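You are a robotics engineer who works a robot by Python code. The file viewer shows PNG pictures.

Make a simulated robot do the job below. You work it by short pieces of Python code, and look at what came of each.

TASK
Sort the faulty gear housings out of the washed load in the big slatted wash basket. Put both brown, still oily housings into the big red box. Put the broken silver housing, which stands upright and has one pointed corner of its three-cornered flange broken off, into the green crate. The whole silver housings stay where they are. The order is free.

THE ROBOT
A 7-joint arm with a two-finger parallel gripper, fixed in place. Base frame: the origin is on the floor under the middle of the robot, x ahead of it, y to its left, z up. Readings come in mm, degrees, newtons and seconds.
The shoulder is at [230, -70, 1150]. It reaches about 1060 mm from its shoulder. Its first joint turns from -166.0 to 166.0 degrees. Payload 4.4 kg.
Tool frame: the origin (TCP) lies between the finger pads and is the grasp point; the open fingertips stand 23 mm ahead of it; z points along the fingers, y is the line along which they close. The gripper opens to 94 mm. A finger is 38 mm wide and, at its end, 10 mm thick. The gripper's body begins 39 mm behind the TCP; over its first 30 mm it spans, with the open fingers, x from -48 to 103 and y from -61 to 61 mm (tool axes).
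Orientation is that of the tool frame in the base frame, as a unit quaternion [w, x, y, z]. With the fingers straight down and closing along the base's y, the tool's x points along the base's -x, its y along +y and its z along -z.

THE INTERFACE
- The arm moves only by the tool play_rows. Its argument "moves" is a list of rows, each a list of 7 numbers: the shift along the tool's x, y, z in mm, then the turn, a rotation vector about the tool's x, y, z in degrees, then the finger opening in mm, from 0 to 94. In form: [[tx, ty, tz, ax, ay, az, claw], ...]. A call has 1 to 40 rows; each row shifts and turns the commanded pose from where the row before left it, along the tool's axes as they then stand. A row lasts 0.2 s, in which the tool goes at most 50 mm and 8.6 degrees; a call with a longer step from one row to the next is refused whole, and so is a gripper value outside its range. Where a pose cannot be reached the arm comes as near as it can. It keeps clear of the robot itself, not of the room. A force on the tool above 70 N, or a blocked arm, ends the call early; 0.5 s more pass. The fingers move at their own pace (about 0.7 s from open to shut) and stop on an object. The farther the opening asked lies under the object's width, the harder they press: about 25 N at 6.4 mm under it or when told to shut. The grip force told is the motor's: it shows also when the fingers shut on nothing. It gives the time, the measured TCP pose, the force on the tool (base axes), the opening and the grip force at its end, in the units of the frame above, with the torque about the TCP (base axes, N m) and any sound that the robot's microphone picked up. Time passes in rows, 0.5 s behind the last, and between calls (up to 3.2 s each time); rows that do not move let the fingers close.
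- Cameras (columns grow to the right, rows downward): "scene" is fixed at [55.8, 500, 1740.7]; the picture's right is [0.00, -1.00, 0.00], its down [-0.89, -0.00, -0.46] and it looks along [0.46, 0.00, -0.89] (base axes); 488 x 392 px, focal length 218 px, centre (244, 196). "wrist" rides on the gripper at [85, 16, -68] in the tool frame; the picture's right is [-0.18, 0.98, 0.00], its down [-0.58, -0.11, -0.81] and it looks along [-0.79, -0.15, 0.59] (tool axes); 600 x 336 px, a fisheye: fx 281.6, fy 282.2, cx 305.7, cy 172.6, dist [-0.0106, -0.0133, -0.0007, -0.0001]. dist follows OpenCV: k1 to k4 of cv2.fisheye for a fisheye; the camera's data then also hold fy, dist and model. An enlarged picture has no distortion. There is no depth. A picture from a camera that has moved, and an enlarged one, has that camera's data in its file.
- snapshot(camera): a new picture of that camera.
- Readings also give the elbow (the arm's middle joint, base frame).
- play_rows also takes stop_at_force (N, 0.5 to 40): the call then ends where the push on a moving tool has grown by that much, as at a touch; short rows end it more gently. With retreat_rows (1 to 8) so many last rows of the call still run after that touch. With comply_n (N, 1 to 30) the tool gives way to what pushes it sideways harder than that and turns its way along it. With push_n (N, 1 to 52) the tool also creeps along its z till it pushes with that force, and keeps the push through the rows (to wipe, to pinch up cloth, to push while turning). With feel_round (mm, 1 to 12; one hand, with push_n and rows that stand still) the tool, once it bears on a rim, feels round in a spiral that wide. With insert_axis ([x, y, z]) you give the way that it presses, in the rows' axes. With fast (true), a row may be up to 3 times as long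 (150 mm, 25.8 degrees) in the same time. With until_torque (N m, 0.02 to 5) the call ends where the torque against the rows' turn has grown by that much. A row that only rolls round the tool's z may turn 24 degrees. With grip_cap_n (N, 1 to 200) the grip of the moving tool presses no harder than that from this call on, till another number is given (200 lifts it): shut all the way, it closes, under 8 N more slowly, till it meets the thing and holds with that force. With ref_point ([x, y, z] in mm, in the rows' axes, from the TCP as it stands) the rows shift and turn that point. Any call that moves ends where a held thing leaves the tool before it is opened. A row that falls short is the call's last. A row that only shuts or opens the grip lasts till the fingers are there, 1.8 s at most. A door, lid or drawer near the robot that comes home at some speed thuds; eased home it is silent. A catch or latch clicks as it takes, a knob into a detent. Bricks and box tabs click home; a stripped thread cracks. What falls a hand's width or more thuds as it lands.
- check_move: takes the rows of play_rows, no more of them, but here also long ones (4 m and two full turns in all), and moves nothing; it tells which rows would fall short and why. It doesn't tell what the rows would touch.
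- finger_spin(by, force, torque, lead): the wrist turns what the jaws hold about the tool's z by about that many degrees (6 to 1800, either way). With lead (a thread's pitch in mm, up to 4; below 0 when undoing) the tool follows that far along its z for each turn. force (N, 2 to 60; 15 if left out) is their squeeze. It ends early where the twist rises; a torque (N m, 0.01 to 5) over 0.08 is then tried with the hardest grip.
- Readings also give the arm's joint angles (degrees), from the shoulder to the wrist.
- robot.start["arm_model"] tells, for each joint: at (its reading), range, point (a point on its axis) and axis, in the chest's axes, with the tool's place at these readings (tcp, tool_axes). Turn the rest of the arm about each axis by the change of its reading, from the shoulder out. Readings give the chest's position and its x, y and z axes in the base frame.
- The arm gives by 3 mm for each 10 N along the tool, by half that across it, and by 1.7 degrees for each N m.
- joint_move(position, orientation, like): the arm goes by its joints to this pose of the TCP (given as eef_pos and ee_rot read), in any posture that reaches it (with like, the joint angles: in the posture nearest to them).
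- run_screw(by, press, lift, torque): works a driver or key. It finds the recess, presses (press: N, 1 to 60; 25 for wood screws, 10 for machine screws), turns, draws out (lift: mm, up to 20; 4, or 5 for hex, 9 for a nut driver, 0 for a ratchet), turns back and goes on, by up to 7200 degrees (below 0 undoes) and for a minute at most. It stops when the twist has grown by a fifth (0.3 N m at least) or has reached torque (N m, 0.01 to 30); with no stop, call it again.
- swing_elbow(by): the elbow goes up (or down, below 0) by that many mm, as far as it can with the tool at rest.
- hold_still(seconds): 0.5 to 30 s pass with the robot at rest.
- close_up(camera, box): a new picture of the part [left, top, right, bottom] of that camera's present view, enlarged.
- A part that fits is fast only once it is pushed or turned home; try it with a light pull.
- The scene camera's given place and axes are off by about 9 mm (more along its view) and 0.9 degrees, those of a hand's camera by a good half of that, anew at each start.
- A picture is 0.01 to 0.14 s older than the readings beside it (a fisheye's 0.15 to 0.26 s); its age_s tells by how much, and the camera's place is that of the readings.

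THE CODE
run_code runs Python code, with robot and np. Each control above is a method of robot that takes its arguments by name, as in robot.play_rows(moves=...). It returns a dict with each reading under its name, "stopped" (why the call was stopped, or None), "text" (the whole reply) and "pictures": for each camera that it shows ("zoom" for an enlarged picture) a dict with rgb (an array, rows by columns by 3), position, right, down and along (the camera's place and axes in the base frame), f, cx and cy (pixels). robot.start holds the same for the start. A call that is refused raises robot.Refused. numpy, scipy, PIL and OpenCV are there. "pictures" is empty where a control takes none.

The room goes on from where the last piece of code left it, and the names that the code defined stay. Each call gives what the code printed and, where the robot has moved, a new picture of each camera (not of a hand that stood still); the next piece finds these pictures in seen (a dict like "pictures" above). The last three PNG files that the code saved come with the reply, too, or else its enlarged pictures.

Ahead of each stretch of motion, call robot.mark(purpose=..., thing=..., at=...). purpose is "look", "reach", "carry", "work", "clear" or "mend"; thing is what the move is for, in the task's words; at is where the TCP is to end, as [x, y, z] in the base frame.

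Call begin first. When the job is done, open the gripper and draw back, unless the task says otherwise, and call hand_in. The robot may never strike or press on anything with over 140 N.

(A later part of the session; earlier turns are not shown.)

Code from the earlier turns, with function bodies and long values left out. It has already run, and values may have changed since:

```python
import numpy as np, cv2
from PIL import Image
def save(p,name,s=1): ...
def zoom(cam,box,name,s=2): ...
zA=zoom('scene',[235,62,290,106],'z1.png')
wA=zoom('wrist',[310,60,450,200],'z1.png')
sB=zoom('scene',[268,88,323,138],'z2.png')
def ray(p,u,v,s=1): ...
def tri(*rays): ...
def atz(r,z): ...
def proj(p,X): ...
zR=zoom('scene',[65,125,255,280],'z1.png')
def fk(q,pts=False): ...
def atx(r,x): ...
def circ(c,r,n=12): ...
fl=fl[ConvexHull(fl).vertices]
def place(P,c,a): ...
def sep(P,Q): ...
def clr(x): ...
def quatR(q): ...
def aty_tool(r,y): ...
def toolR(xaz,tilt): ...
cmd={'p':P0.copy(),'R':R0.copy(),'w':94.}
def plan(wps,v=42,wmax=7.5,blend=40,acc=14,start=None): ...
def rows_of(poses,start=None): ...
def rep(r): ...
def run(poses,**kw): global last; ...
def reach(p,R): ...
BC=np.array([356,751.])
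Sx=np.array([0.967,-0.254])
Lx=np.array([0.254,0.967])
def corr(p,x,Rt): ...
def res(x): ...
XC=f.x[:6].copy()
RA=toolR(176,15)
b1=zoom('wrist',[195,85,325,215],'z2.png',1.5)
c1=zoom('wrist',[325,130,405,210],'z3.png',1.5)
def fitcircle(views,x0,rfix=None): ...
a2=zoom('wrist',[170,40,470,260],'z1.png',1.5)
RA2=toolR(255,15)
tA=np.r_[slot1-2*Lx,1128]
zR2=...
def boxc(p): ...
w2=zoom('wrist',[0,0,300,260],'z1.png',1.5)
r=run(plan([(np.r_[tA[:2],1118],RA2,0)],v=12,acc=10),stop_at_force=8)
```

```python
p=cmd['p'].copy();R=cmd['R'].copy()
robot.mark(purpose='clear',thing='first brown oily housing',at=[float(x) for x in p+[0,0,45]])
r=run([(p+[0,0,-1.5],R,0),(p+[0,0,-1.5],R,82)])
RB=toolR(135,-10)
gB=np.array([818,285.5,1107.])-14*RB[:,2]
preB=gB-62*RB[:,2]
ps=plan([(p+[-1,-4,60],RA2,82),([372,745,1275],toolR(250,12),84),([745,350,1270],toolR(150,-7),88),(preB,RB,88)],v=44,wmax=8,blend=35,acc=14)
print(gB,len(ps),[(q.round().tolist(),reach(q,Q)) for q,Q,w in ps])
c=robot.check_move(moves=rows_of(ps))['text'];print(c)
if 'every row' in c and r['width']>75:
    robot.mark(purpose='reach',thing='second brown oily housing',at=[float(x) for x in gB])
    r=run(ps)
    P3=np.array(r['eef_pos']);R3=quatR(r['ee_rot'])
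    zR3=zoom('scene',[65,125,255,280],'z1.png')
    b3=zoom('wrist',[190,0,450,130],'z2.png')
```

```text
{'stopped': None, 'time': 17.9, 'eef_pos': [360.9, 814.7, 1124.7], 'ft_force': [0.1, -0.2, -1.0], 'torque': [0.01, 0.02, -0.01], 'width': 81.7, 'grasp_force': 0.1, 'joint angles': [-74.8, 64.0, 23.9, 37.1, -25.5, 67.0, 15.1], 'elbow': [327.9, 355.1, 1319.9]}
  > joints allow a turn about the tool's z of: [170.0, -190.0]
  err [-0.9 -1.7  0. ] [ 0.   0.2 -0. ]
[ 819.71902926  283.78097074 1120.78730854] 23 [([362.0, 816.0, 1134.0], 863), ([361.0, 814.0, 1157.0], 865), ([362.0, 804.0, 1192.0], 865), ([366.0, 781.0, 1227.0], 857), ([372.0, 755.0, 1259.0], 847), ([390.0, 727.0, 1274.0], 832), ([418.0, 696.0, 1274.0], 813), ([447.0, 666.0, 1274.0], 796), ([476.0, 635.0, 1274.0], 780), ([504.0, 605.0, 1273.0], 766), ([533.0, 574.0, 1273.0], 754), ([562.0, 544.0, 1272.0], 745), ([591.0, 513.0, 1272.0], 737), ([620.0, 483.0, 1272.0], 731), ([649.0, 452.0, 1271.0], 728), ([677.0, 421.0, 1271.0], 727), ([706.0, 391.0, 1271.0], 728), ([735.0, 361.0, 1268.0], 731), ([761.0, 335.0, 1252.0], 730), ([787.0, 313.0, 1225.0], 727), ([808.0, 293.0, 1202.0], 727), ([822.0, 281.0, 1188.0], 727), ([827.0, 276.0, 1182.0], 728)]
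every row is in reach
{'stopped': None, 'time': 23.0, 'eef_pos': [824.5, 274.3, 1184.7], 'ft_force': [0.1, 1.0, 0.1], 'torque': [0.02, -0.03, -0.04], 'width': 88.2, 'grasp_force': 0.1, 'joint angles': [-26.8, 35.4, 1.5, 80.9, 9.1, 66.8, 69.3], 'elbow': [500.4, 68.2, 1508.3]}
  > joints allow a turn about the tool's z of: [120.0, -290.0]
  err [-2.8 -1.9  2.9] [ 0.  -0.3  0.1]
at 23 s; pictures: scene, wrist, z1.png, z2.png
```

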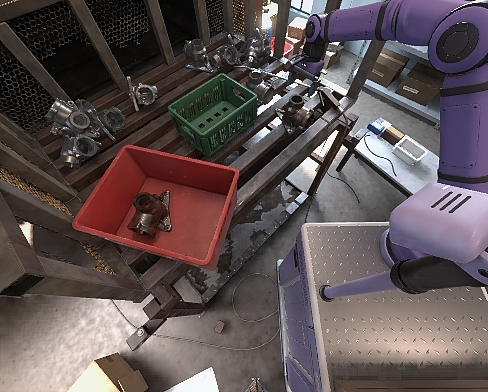

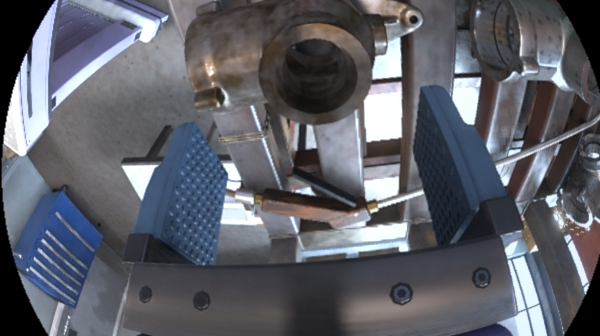

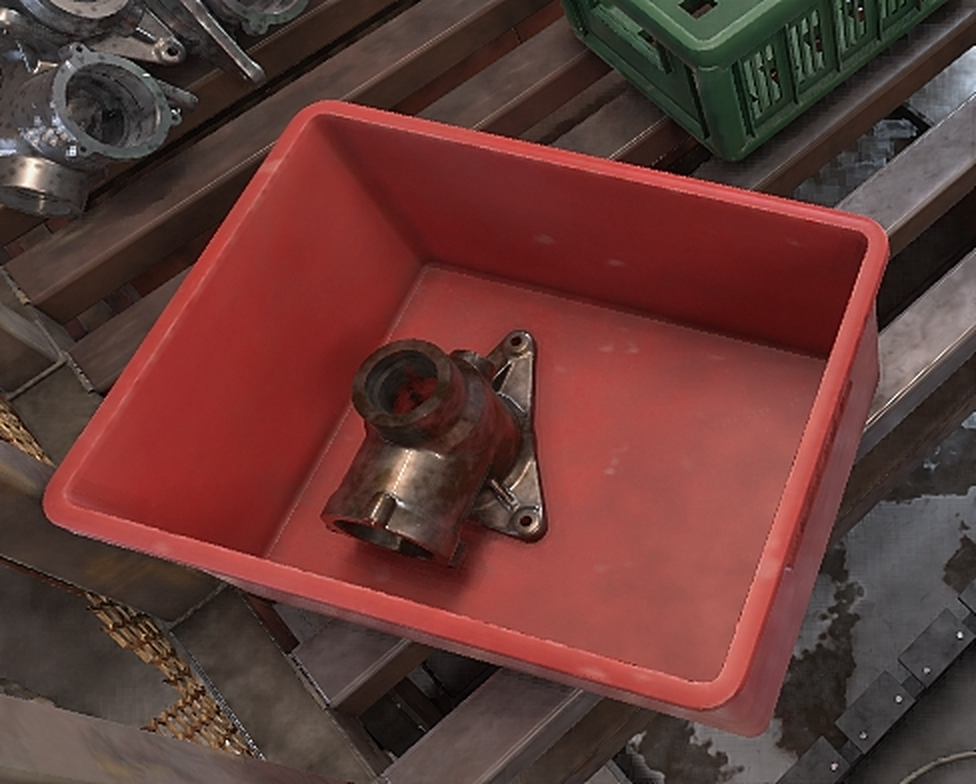

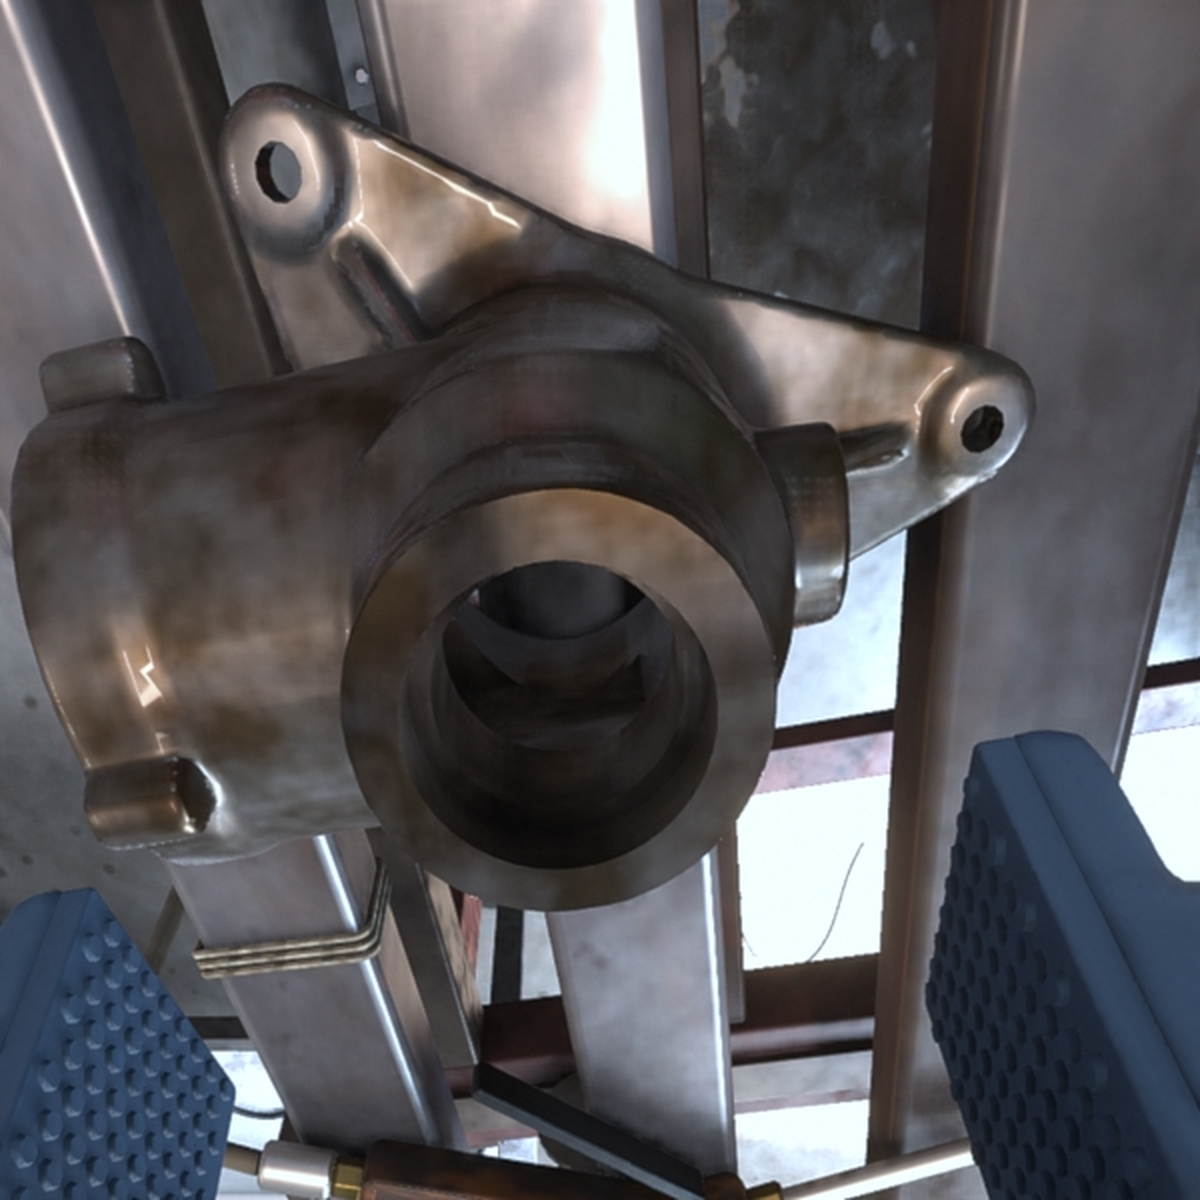

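```python
ptsB3=[(341,700),(777,700),(565,488),(560,910),(400,552),(715,548),(410,856),(715,845)]
print('raw',fitcircle([(b3,2,ptsB3)],[818,285,1128],30.3),'cal',fitcircle([(corr(b3,XC,R3),2,ptsB3)],[818,285,1128],30.3))
print(tri(ray(b3,279,172,2),ray(b1,405,96,1.5),ray(wA,581,310,2)),tri(ray(b3,982,429,2),ray(b1,820,394,1.5),ray(wA,738,723,2)))
c3=zoom('wrist',[465,0,590,100],'z1.png',2)
c3b=zoom('wrist',[440,0,560,40],'z2.png',2)
c3c=zoom('wrist',[520,20,590,130],'z3.png',2)
```

```text
raw (array([ 821. ,  285.7, 1129.3,   30. ]), np.float64(0.2)) cal (array([ 820.6,  283.9, 1118.6,   30. ]), np.float64(0.2))
(array([ 746.5,  300.7, 1020.9]), [0.7, 1.0, 1.1]) (array([ 882.4,  347.4, 1021.6]), [0.8, 0.4, 1.1])
at 23 s; pictures: z1.png, z2.png, z3.png
```

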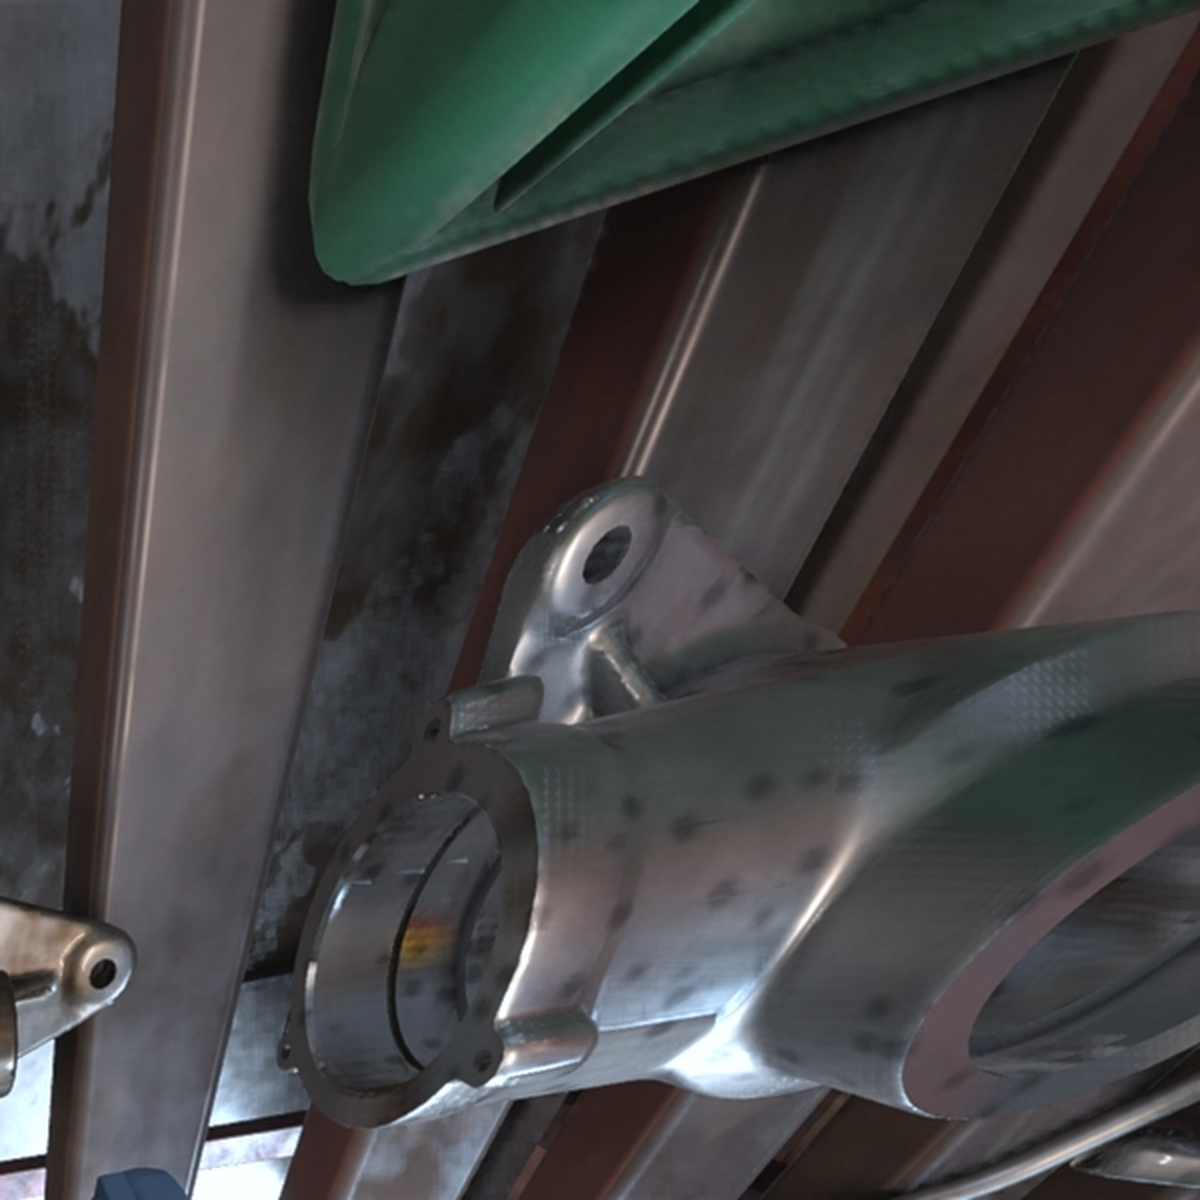

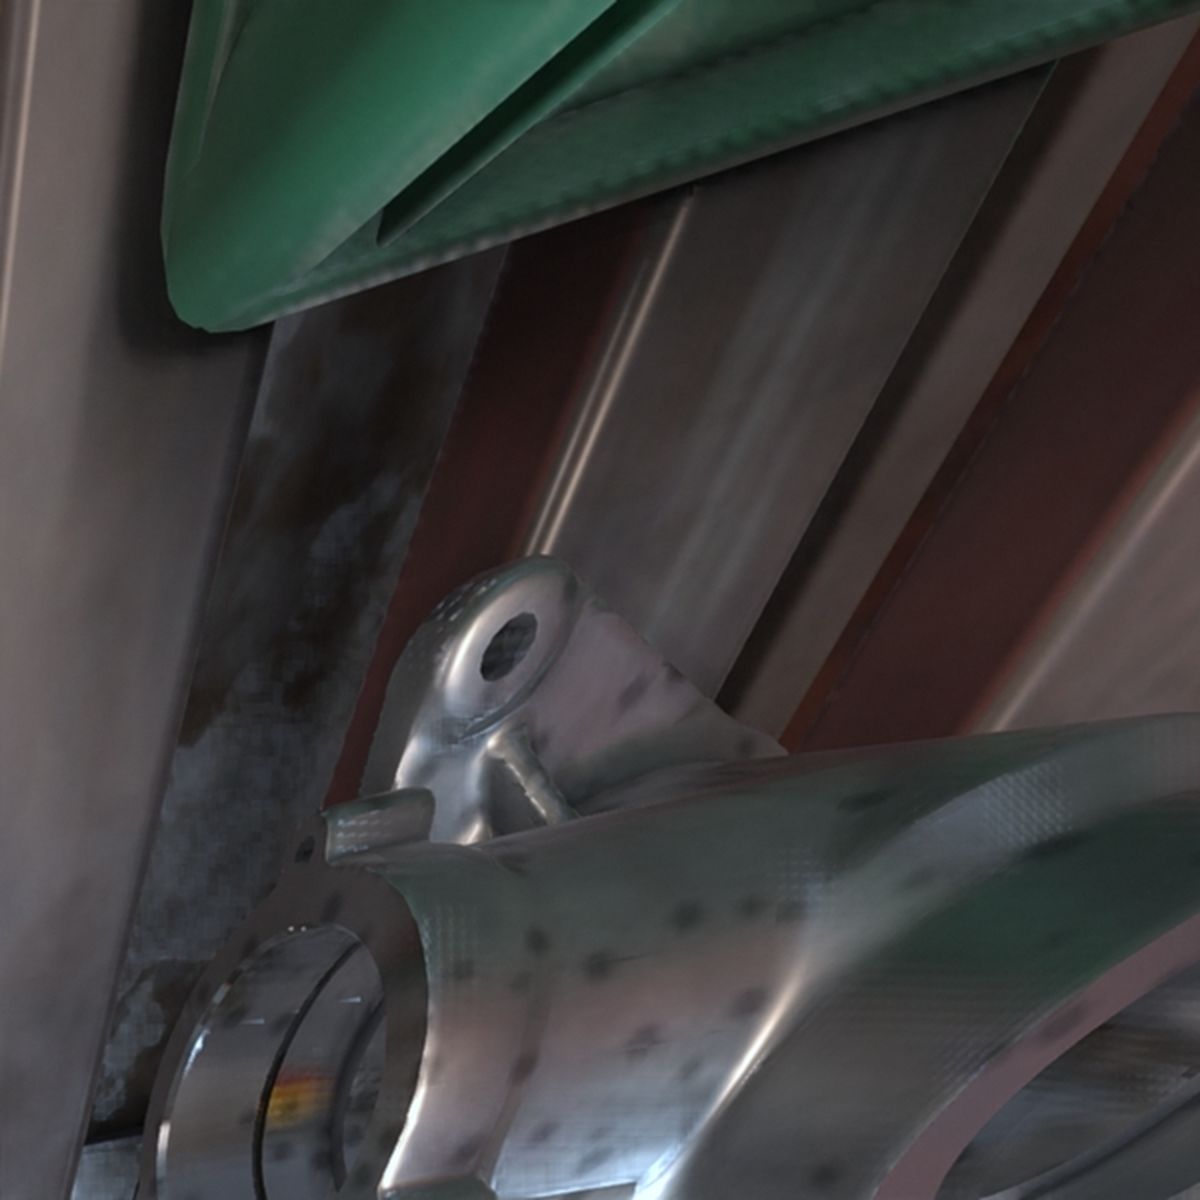

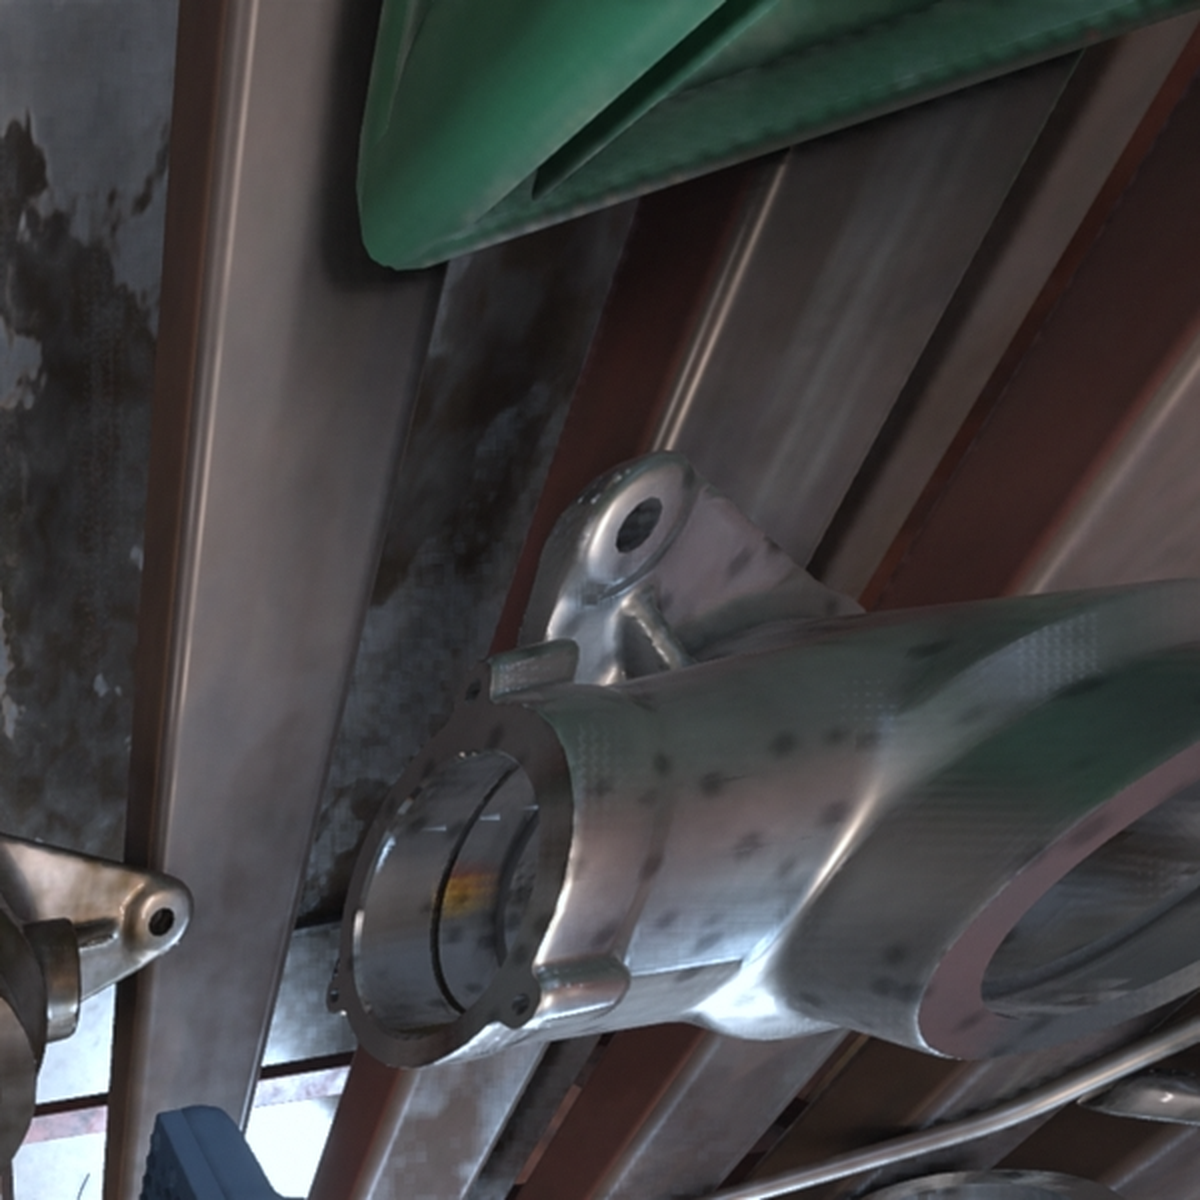

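```python
lt=tri(ray(c1,204,720,1.5),ray(zA,648,432,2),ray(c3,484,1060,2));ln=tri(ray(c1,395,243,1.5),ray(c3,434,724,2));lf=tri(ray(c1,78,322,1.5),ray(wA,791,892,2),ray(c3,287,1052,2))
print(lt,ln,lf)
pc=(lt[0]+ln[0]+lf[0])/3;print('port centre',pc)
print('C hole',atz(ray(c3,606,554,2),1022),'C top',atz(ray(zA,369,229,2),1128), fitcircle([(c3,2,[(902,1075),(935,1115),(940,980),(1040,880),(1190,797)]),(zA,2,[(248,229),(491,229),(369,154),(369,304)])],[978,450,1128],30.3))
Cax=np.array([979,450.]);ua=(pc[:2]-Cax)/np.linalg.norm(pc[:2]-Cax);print(np.degrees(np.arctan2(ua[1],ua[0]))%360,np.linalg.norm(pc[:2]-Cax))
def draw(p,s,polys,name,cols=((0,255,0),(255,255,0),(0,255,255),(255,0,255))):
    im=cv2.resize(p['rgb'],None,fx=s,fy=s,interpolation=cv2.INTER_CUBIC).copy()
    for i,P in enumerate(polys):
        cv2.polylines(im,[np.array([proj(p,X)*s for X in P]).astype(np.int32)],True,cols[i%4],1)
    Image.fromarray(im).save(name)
ang=np.degrees(np.arctan2(ua[1],ua[0]))
F=np.c_[place(fl,Cax,ang),np.full(len(fl),1020)]
zA2=zoom('scene',[230,58,295,110],'z1.png')
draw(zA2,2,[F],'z1.png')
cw=zoom('wrist',[500,0,600,200],'z2.png');draw(cw,2,[F],'z2.png')
```

```text
(array([ 931.6,  380.9, 1106.1]), [1.0, 1.2, 0.5]) (array([ 892.6,  419.7, 1049.8]), [0.2, 0.2]) (array([ 945.6,  366.9, 1030.8]), [0.2, 0.9, 0.7])
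port centre [ 923.26666667  389.16666667 1062.23333333]
C hole [ 908.1  463.7 1022. ] C top [ 980.1  449.7 1128. ] (array([ 985.1,  449.2, 1124.6,   30. ]), np.float64(2.1))
227.50519507326956 82.50393256620484
at 23 s; pictures: z1.png, z2.png
```

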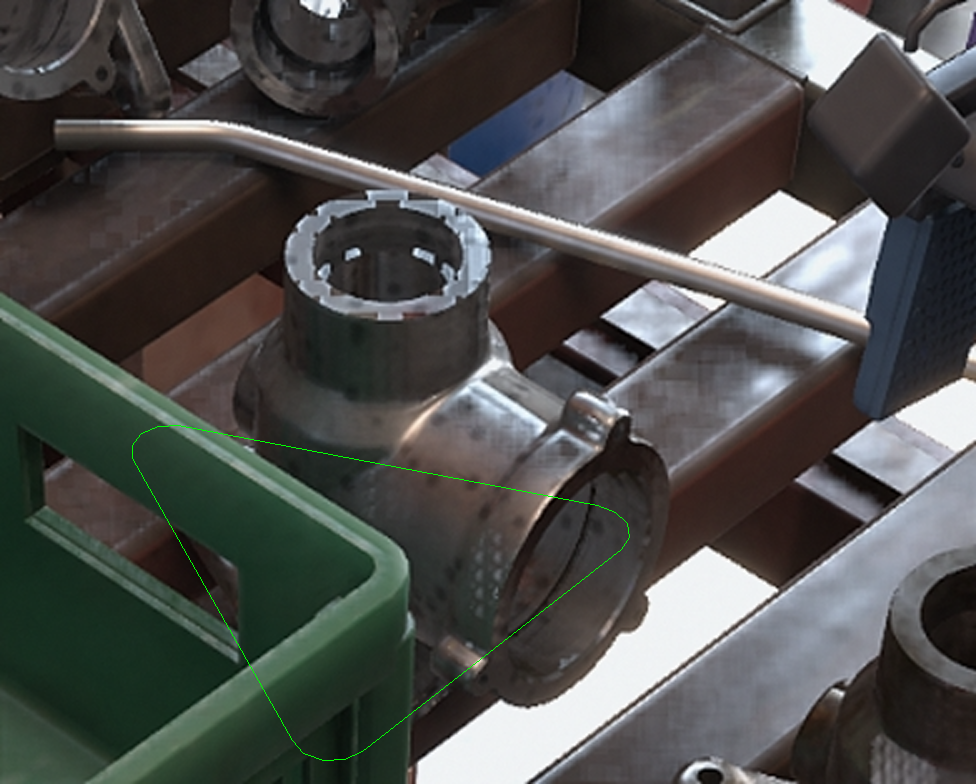

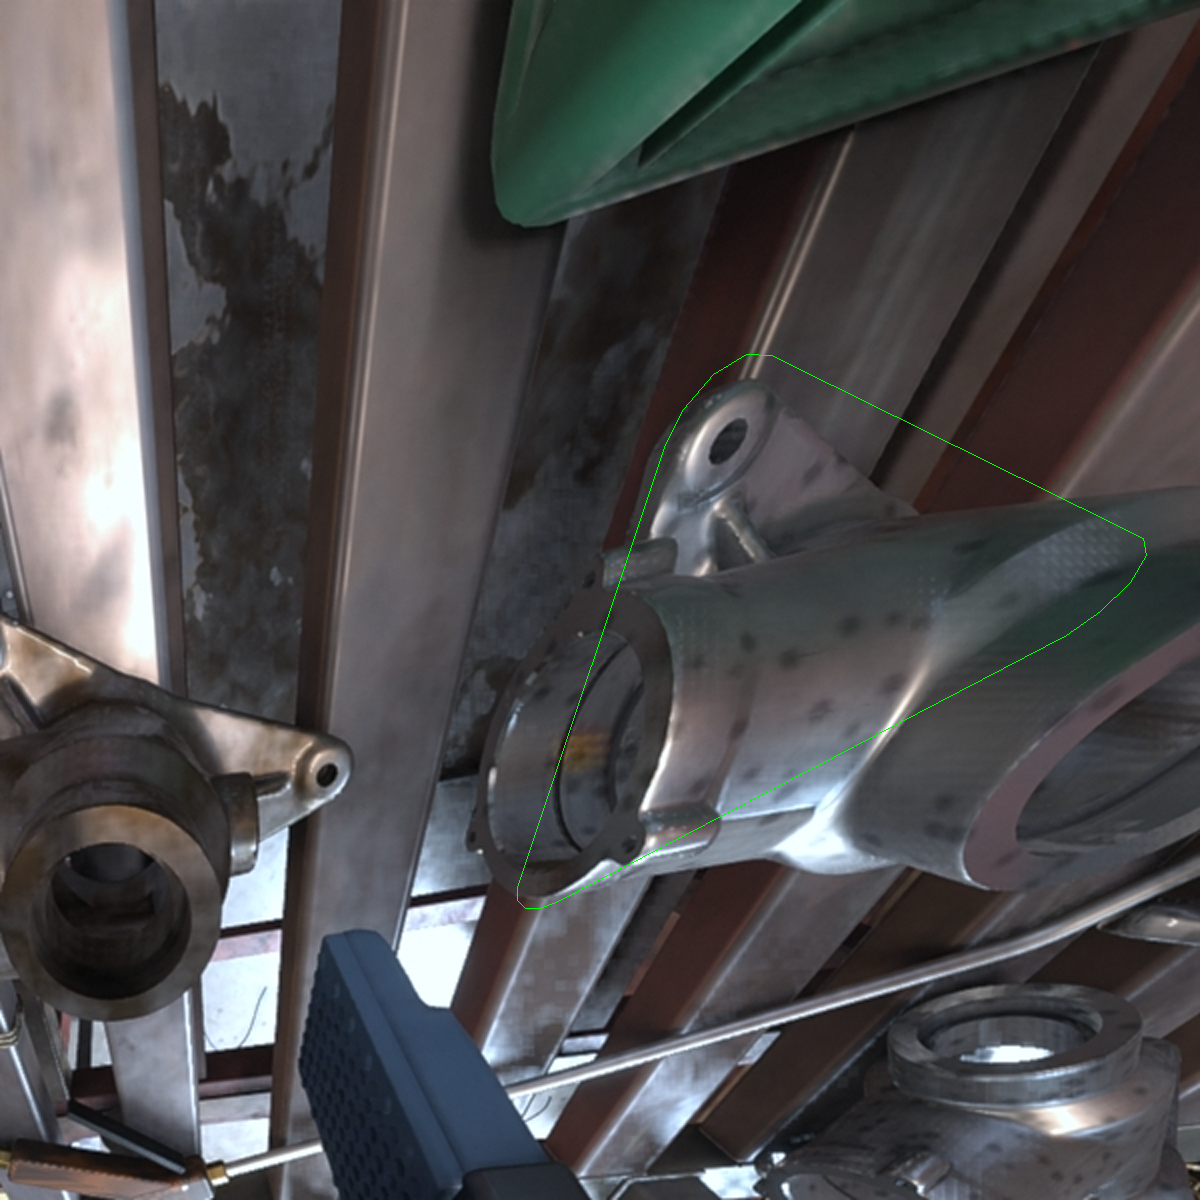

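```python
gB=np.array([822.0,285.0,1120.8])
r=run(plan([(gB,RB,84)],v=20,acc=12),stop_at_force=6)
if not r['stopped']:
    r=run([(cmd['p'],cmd['R'],0)])
gBm=np.array(r['eef_pos'])
b4=zoom('wrist',[170,40,470,260],'z1.png',1.5)
```

```text
{'stopped': None, 'time': 25.9, 'eef_pos': [820.5, 283.0, 1124.0], 'ft_force': [0.3, 0.3, 0.5], 'torque': [0.04, 0.03, -0.03], 'width': 84.8, 'grasp_force': 0.1, 'joint angles': [-27.4, 38.7, 1.7, 84.0, 9.5, 60.5, 68.9], 'elbow': [514.6, 79.5, 1490.8]}
  > joints allow a turn about the tool's z of: [130.0, -290.0]
  err [-1.5 -2.   3.2] [ 0.2 -0.3  0.1]
{'stopped': None, 'time': 27.0, 'eef_pos': [820.3, 283.3, 1123.6], 'ft_force': [-1.2, 2.8, -0.2], 'torque': [-0.01, -0.12, -0.05], 'width': 58.7, 'grasp_force': 24.9, 'joint angles': [-27.6, 38.6, 1.6, 84.3, 9.4, 60.1, 69.0], 'elbow': [514.8, 80.6, 1490.8]}
  > mean force: [-0.36, 1.12, -0.05]
  > joints allow a turn about the tool's z of: [130.0, -290.0]
  err [-1.7 -1.7  2.8] [-0.  -0.4 -0.1]
at 27 s; pictures: scene, wrist, z1.png
```

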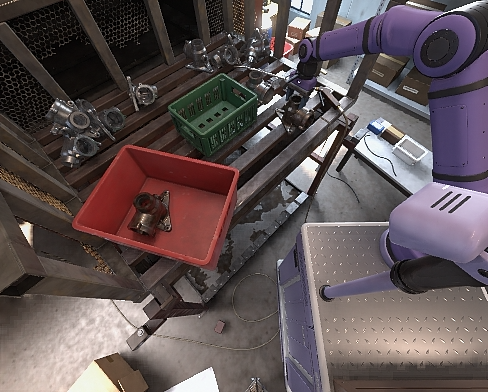

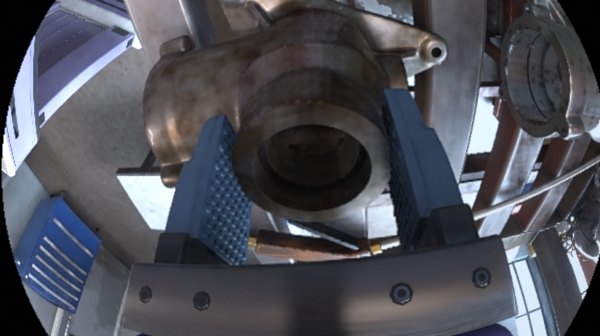

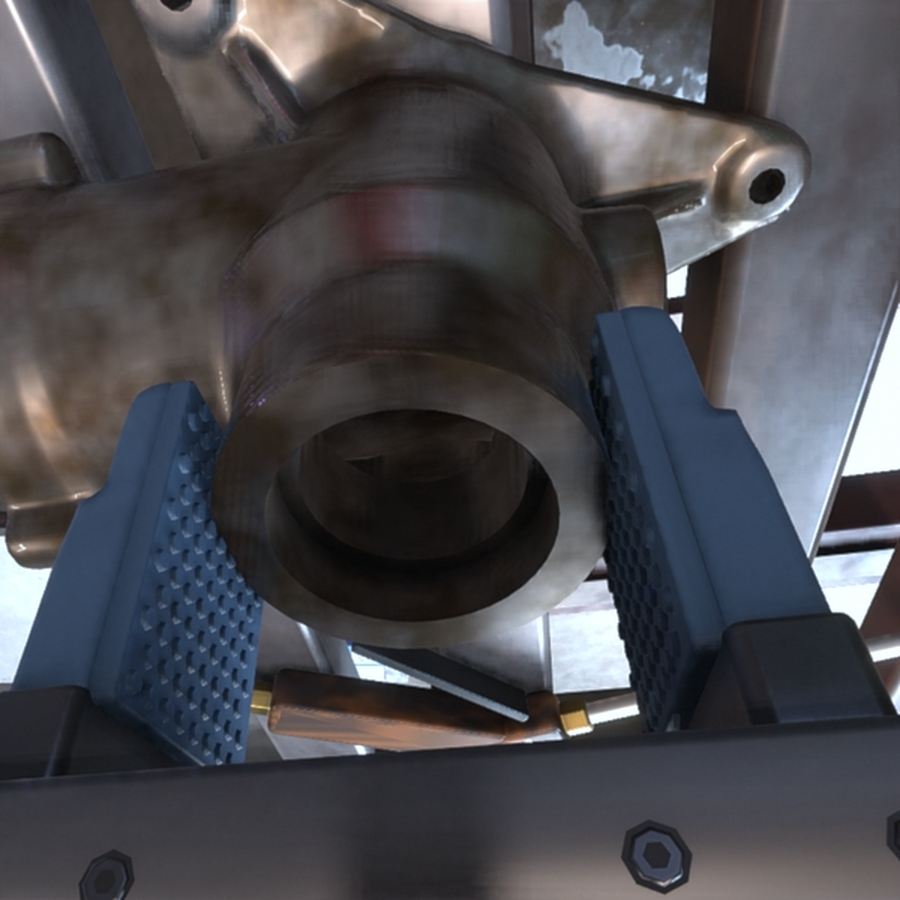

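```python
print('A holes',[boxc(atz(ray(zR3,u,v,2),1029))+[7,4] for u,v in[(516,343),(527,521)]])
RB2=toolR(255,-10)
tB=np.r_[BC+5*Sx-76*Lx,1128]
wps=[([820,284,1215],RB,0),([740,340,1338],toolR(160,-10),0),([470,545,1342],toolR(232,-10),0),(np.r_[tB[:2],1340],RB2,0),(tB+[0,0,42],RB2,0)]
ps=plan(wps,v=36,wmax=7,blend=35,acc=9)
print(len(ps),[(p.round().tolist(),reach(p,R)) for p,R,w in ps])
c=robot.check_move(moves=rows_of(ps))['text'];print(c)
if 'every row' in c:
    robot.mark(purpose='carry',thing='second brown oily housing to the red box',at=[float(x) for x in tB])
    r=run(ps)
    zR4=zoom('scene',[65,125,255,280],'z1.png')
    w4=zoom('wrist',[0,0,300,260],'z2.png',1.5)
```

```text
A holes [array([74.5, 64.1]), array([-49.7,   0.1])]
31 [([822.0, 285.0, 1127.0], 713), ([822.0, 285.0, 1142.0], 716), ([821.0, 285.0, 1166.0], 722), ([819.0, 285.0, 1198.0], 730), ([809.0, 292.0, 1230.0], 736), ([792.0, 304.0, 1258.0], 741), ([774.0, 316.0, 1286.0], 747), ([755.0, 329.0, 1314.0], 754), ([735.0, 344.0, 1332.0], 758), ([710.0, 362.0, 1338.0], 756), ([684.0, 382.0, 1339.0], 753), ([659.0, 402.0, 1339.0], 752), ([633.0, 422.0, 1340.0], 751), ([607.0, 441.0, 1340.0], 752), ([581.0, 461.0, 1340.0], 755), ([555.0, 481.0, 1341.0], 758), ([529.0, 500.0, 1341.0], 763), ([503.0, 520.0, 1342.0], 770), ([477.0, 541.0, 1342.0], 778), ([452.0, 564.0, 1342.0], 790), ([427.0, 589.0, 1341.0], 804), ([402.0, 615.0, 1341.0], 820), ([377.0, 640.0, 1341.0], 838), ([355.0, 663.0, 1336.0], 853), ([343.0, 675.0, 1317.0], 854), ([342.0, 676.0, 1284.0], 842), ([342.0, 676.0, 1248.0], 830), ([342.0, 676.0, 1215.0], 820), ([342.0, 676.0, 1191.0], 813), ([342.0, 676.0, 1176.0], 809), ([342.0, 676.0, 1170.0], 808)]
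every row is in reach
{'stopped': 'stopped in row 11: the held thing left the tool; the commanded pose is now the measured one', 'time': 29.6, 'eef_pos': [719.1, 352.9, 1339.5], 'ft_force': [0.3, -0.2, 0.4], 'torque': [0.01, -0.04, 0.03], 'width': 0.2, 'grasp_force': 19.6, 'joint angles': [-33.2, 26.9, 8.6, 73.6, 4.3, 85.2, 55.4], 'elbow': [433.5, 72.8, 1545.6]}
  > joints allow a turn about the tool's z of: [130.0, -270.0]
  > stopped in row 11: the held thing left the tool; the commanded pose is now the measured one
  err [ 377.6 -323.3  169.5] [-15.5  -0.1  88.5]
at 30 s; pictures: scene, wrist, z1.png, z2.png
```

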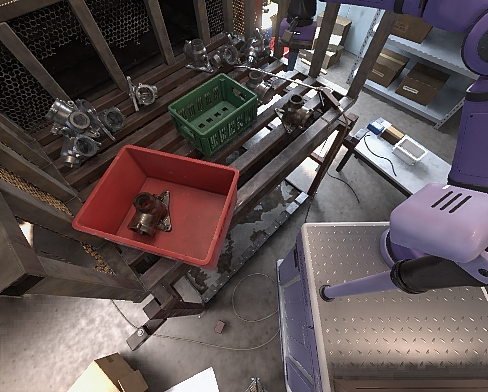

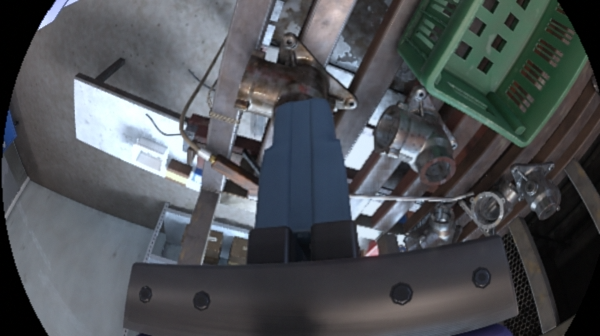

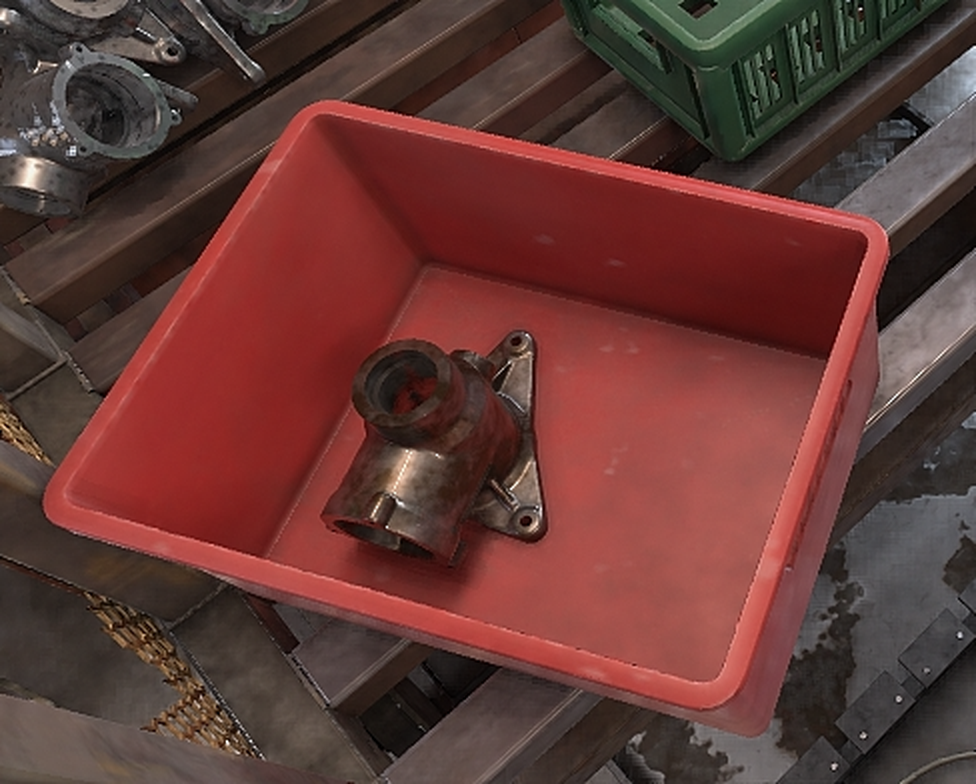

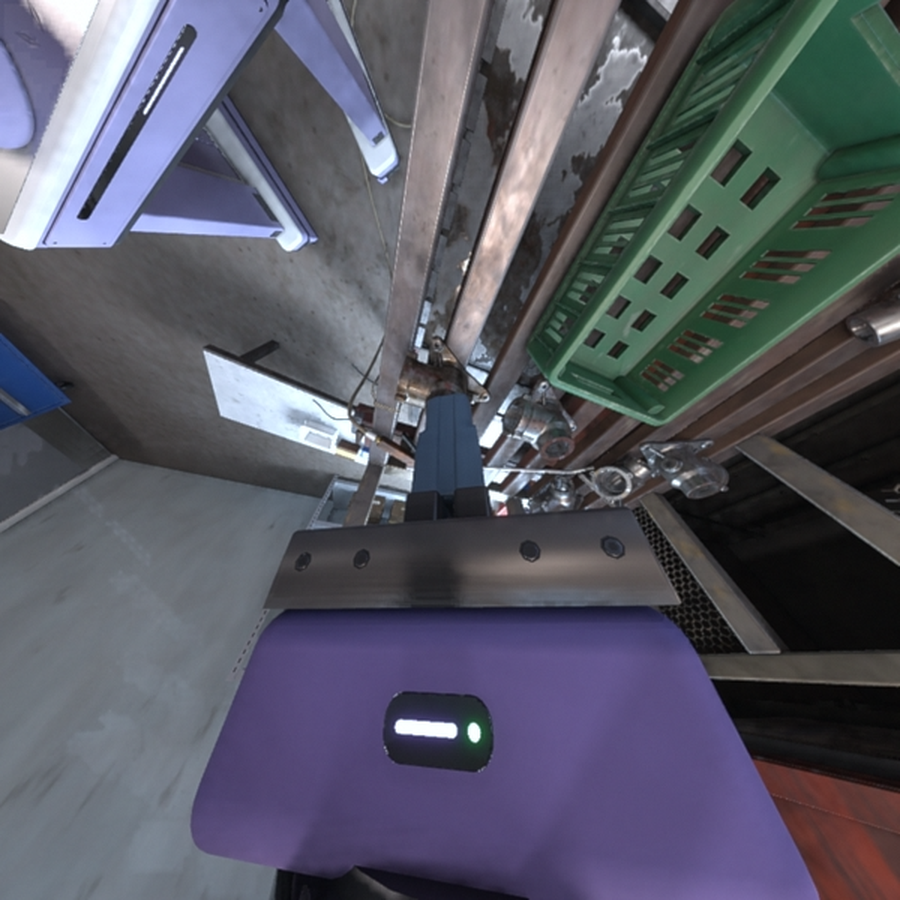

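```python
print(r['text'])
P5=np.array(r['eef_pos']);R5=quatR(r['ee_rot'])
sB5=zoom('scene',[268,88,323,138],'z1.png')
b5=zoom('wrist',[230,20,370,130],'z2.png',1.5)
c5=zoom('wrist',[365,80,475,195],'z3.png',2)
```

```text
time: 29.6
eef_pos: [719.1, 352.9, 1339.5]
ee_rot: [-0.085, 0.129, 0.988, 0.011]
ft_force: [0.3, -0.2, 0.4]
torque: [0.01, -0.04, 0.03]
width: 0.2
grasp_force: 19.6
joint angles: [-33.2, 26.9, 8.6, 73.6, 4.3, 85.2, 55.4]
elbow: [433.5, 72.8, 1545.6]
joints allow a turn about the tool's z of: [130.0, -270.0]
chest position: [230.8, 0.5, 1149.8]
chest axes: [[1.0, 0.0005, -0.0012], [-0.0005, 1.0, -0.0004], [0.0012, 0.0004, 1.0]]
stopped in row 11: the held thing left the tool; the commanded pose is now the measured one
at 30 s; pictures: z1.png, z2.png, z3.png
```

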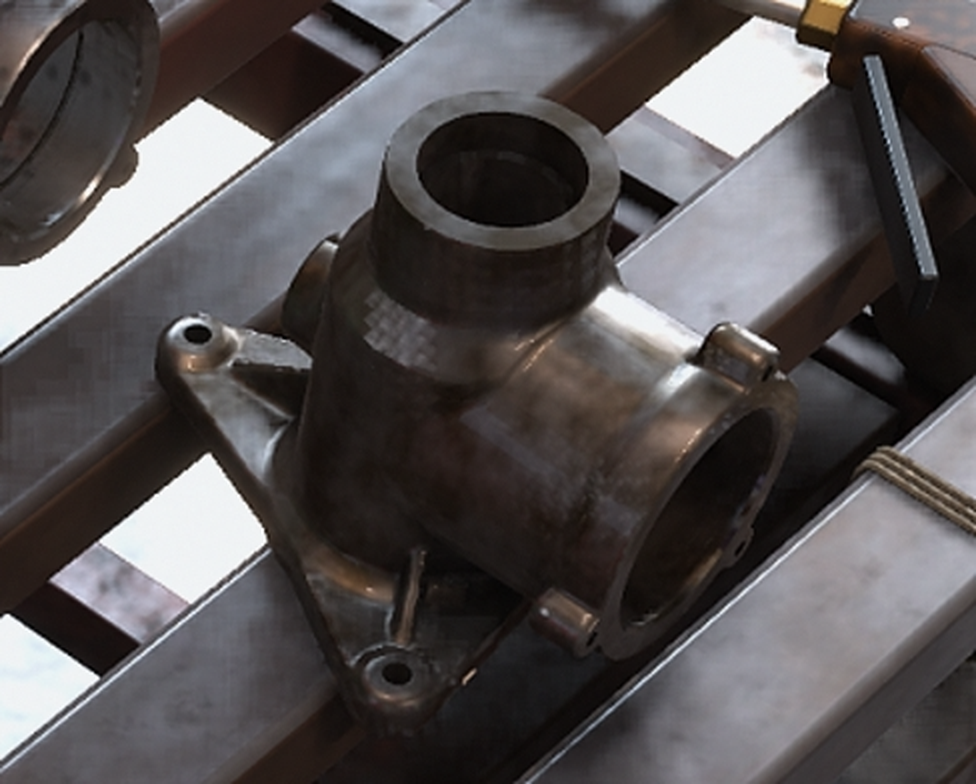

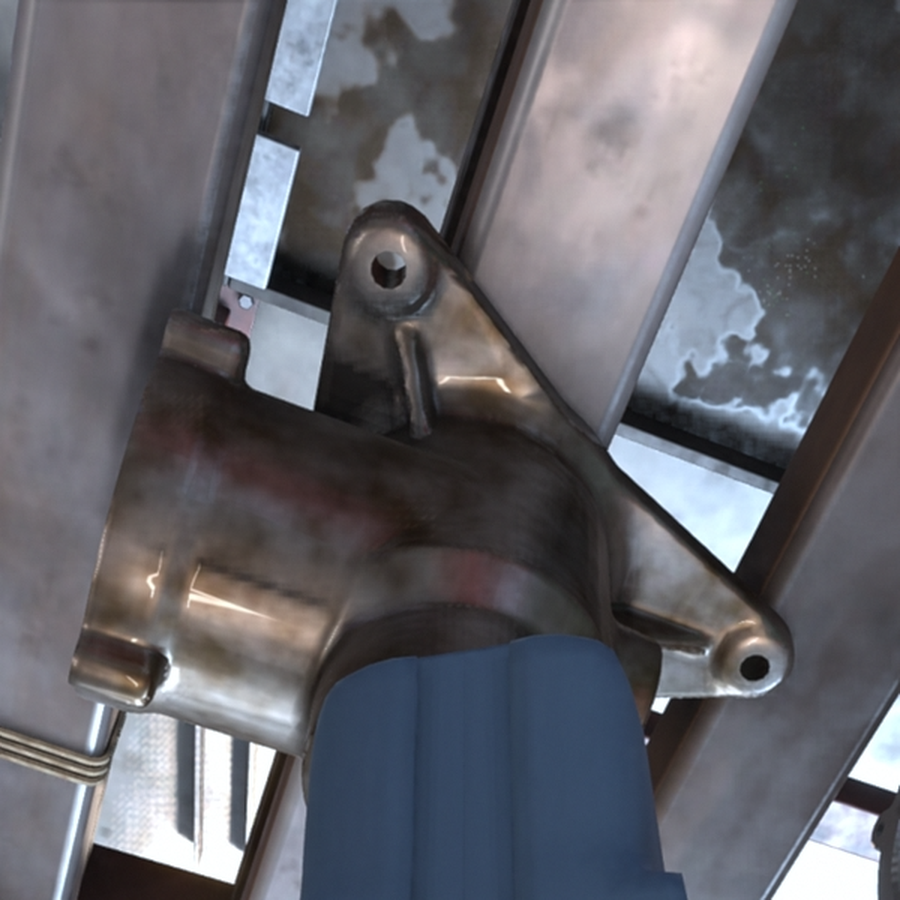

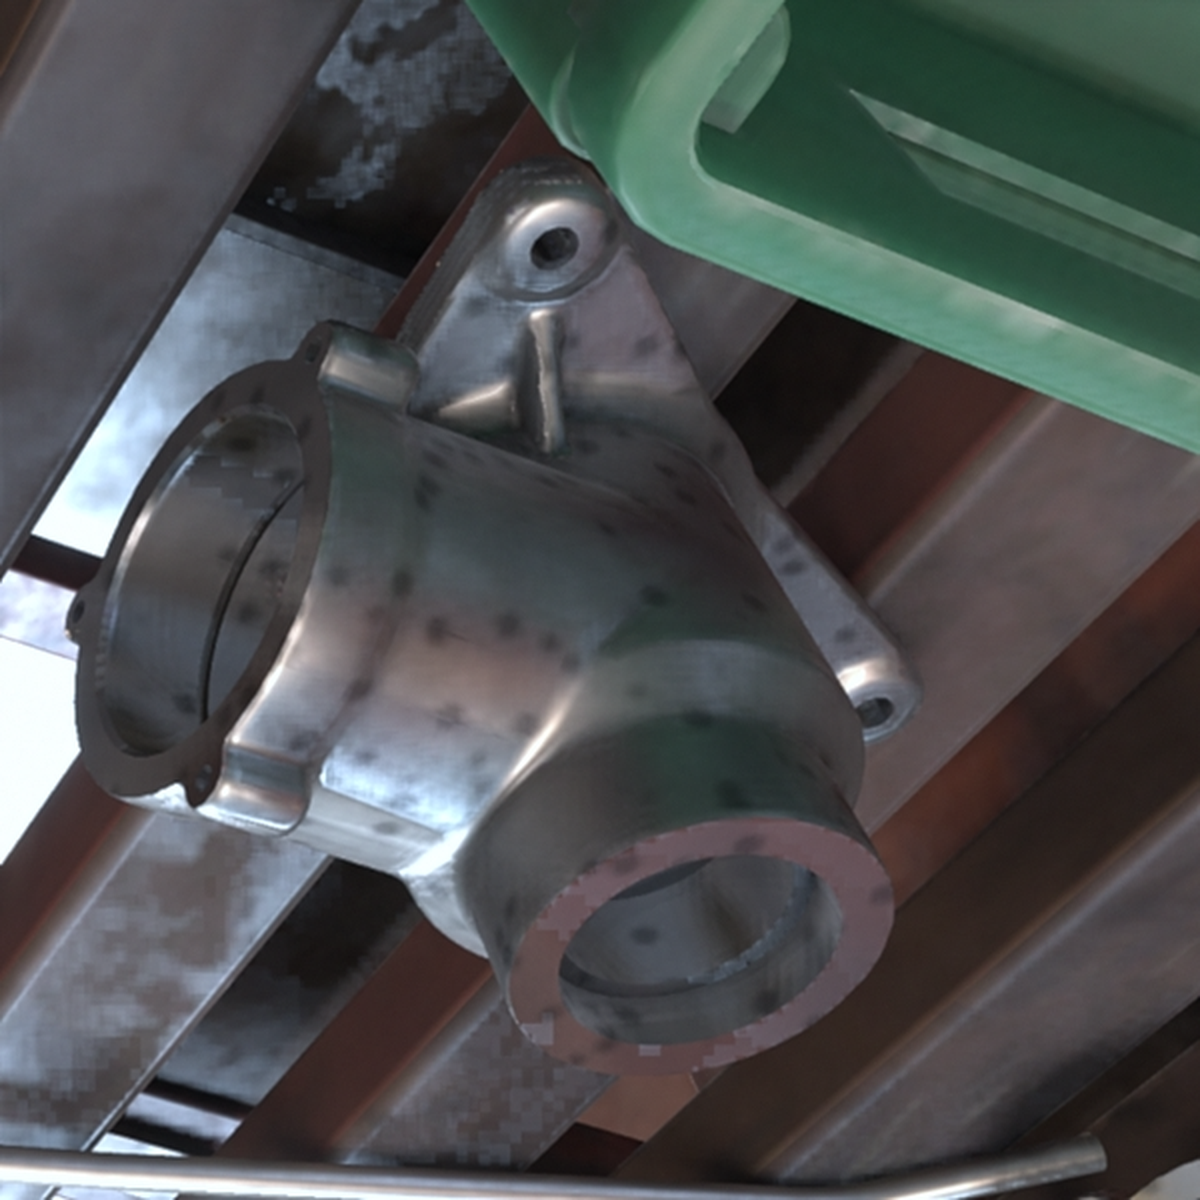

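```python
PA=np.array([613.9,399.7,1122.2]);PB=gBm
cA=fitcircle([(a2,1.5,[(224,535),(610,497),(450,451),(400,598),(300,468),(560,468),(290,585),(540,575)])],[614,399,1128],30.3)
cB=fitcircle([(b4,1.5,[(213,500),(608,490),(410,351),(410,648),(270,395),(550,395),(270,607),(555,600)])],[820,285,1128],30.3)
print(cA,RA.T@(cA[0][:3]-PA));print(cB,RB.T@(cB[0][:3]-PB))
print('B now',atz(ray(sB5,503,170,2),1130),atz(ray(sB,508,173,2),1130),[atz(ray(b5,u,v,1.5),1022) for u,v in[(388,268),(755,668)]])
print('C',fitcircle([(c5,2,[(506,995),(894,905),(755,816),(640,1076),(590,868),(820,1020)])],[983,450,1128],30.3),[atz(ray(c5,u,v,2),1022) for u,v in[(554,246),(875,712)]])
d5=zoom('wrist',[500,150,570,225],'z1.png',1.5)
g5=zoom('wrist',[390,0,590,150],'z2.png',2)
```

```text
(array([ 614.5,  402.9, 1129.4,   30. ]), np.float64(1.2)) [-2.2260262   3.23405885 -6.85752658]
(array([ 821.1,  286.7, 1130.7,   30. ]), np.float64(0.7)) [ 3.04344909  2.96984848 -6.67288676]
B now [ 821.4  286.3 1130. ] [ 820.3  285.1 1130. ] [array([ 750.,  301., 1022.]), array([ 886.9,  345.8, 1022. ])]
C (array([ 982.6,  444.4, 1130.9,   30. ]), np.float64(0.2)) [array([ 911.5,  462.1, 1022. ]), array([1047.6,  507.1, 1022. ])]
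at 30 s; pictures: z1.png, z2.png
```

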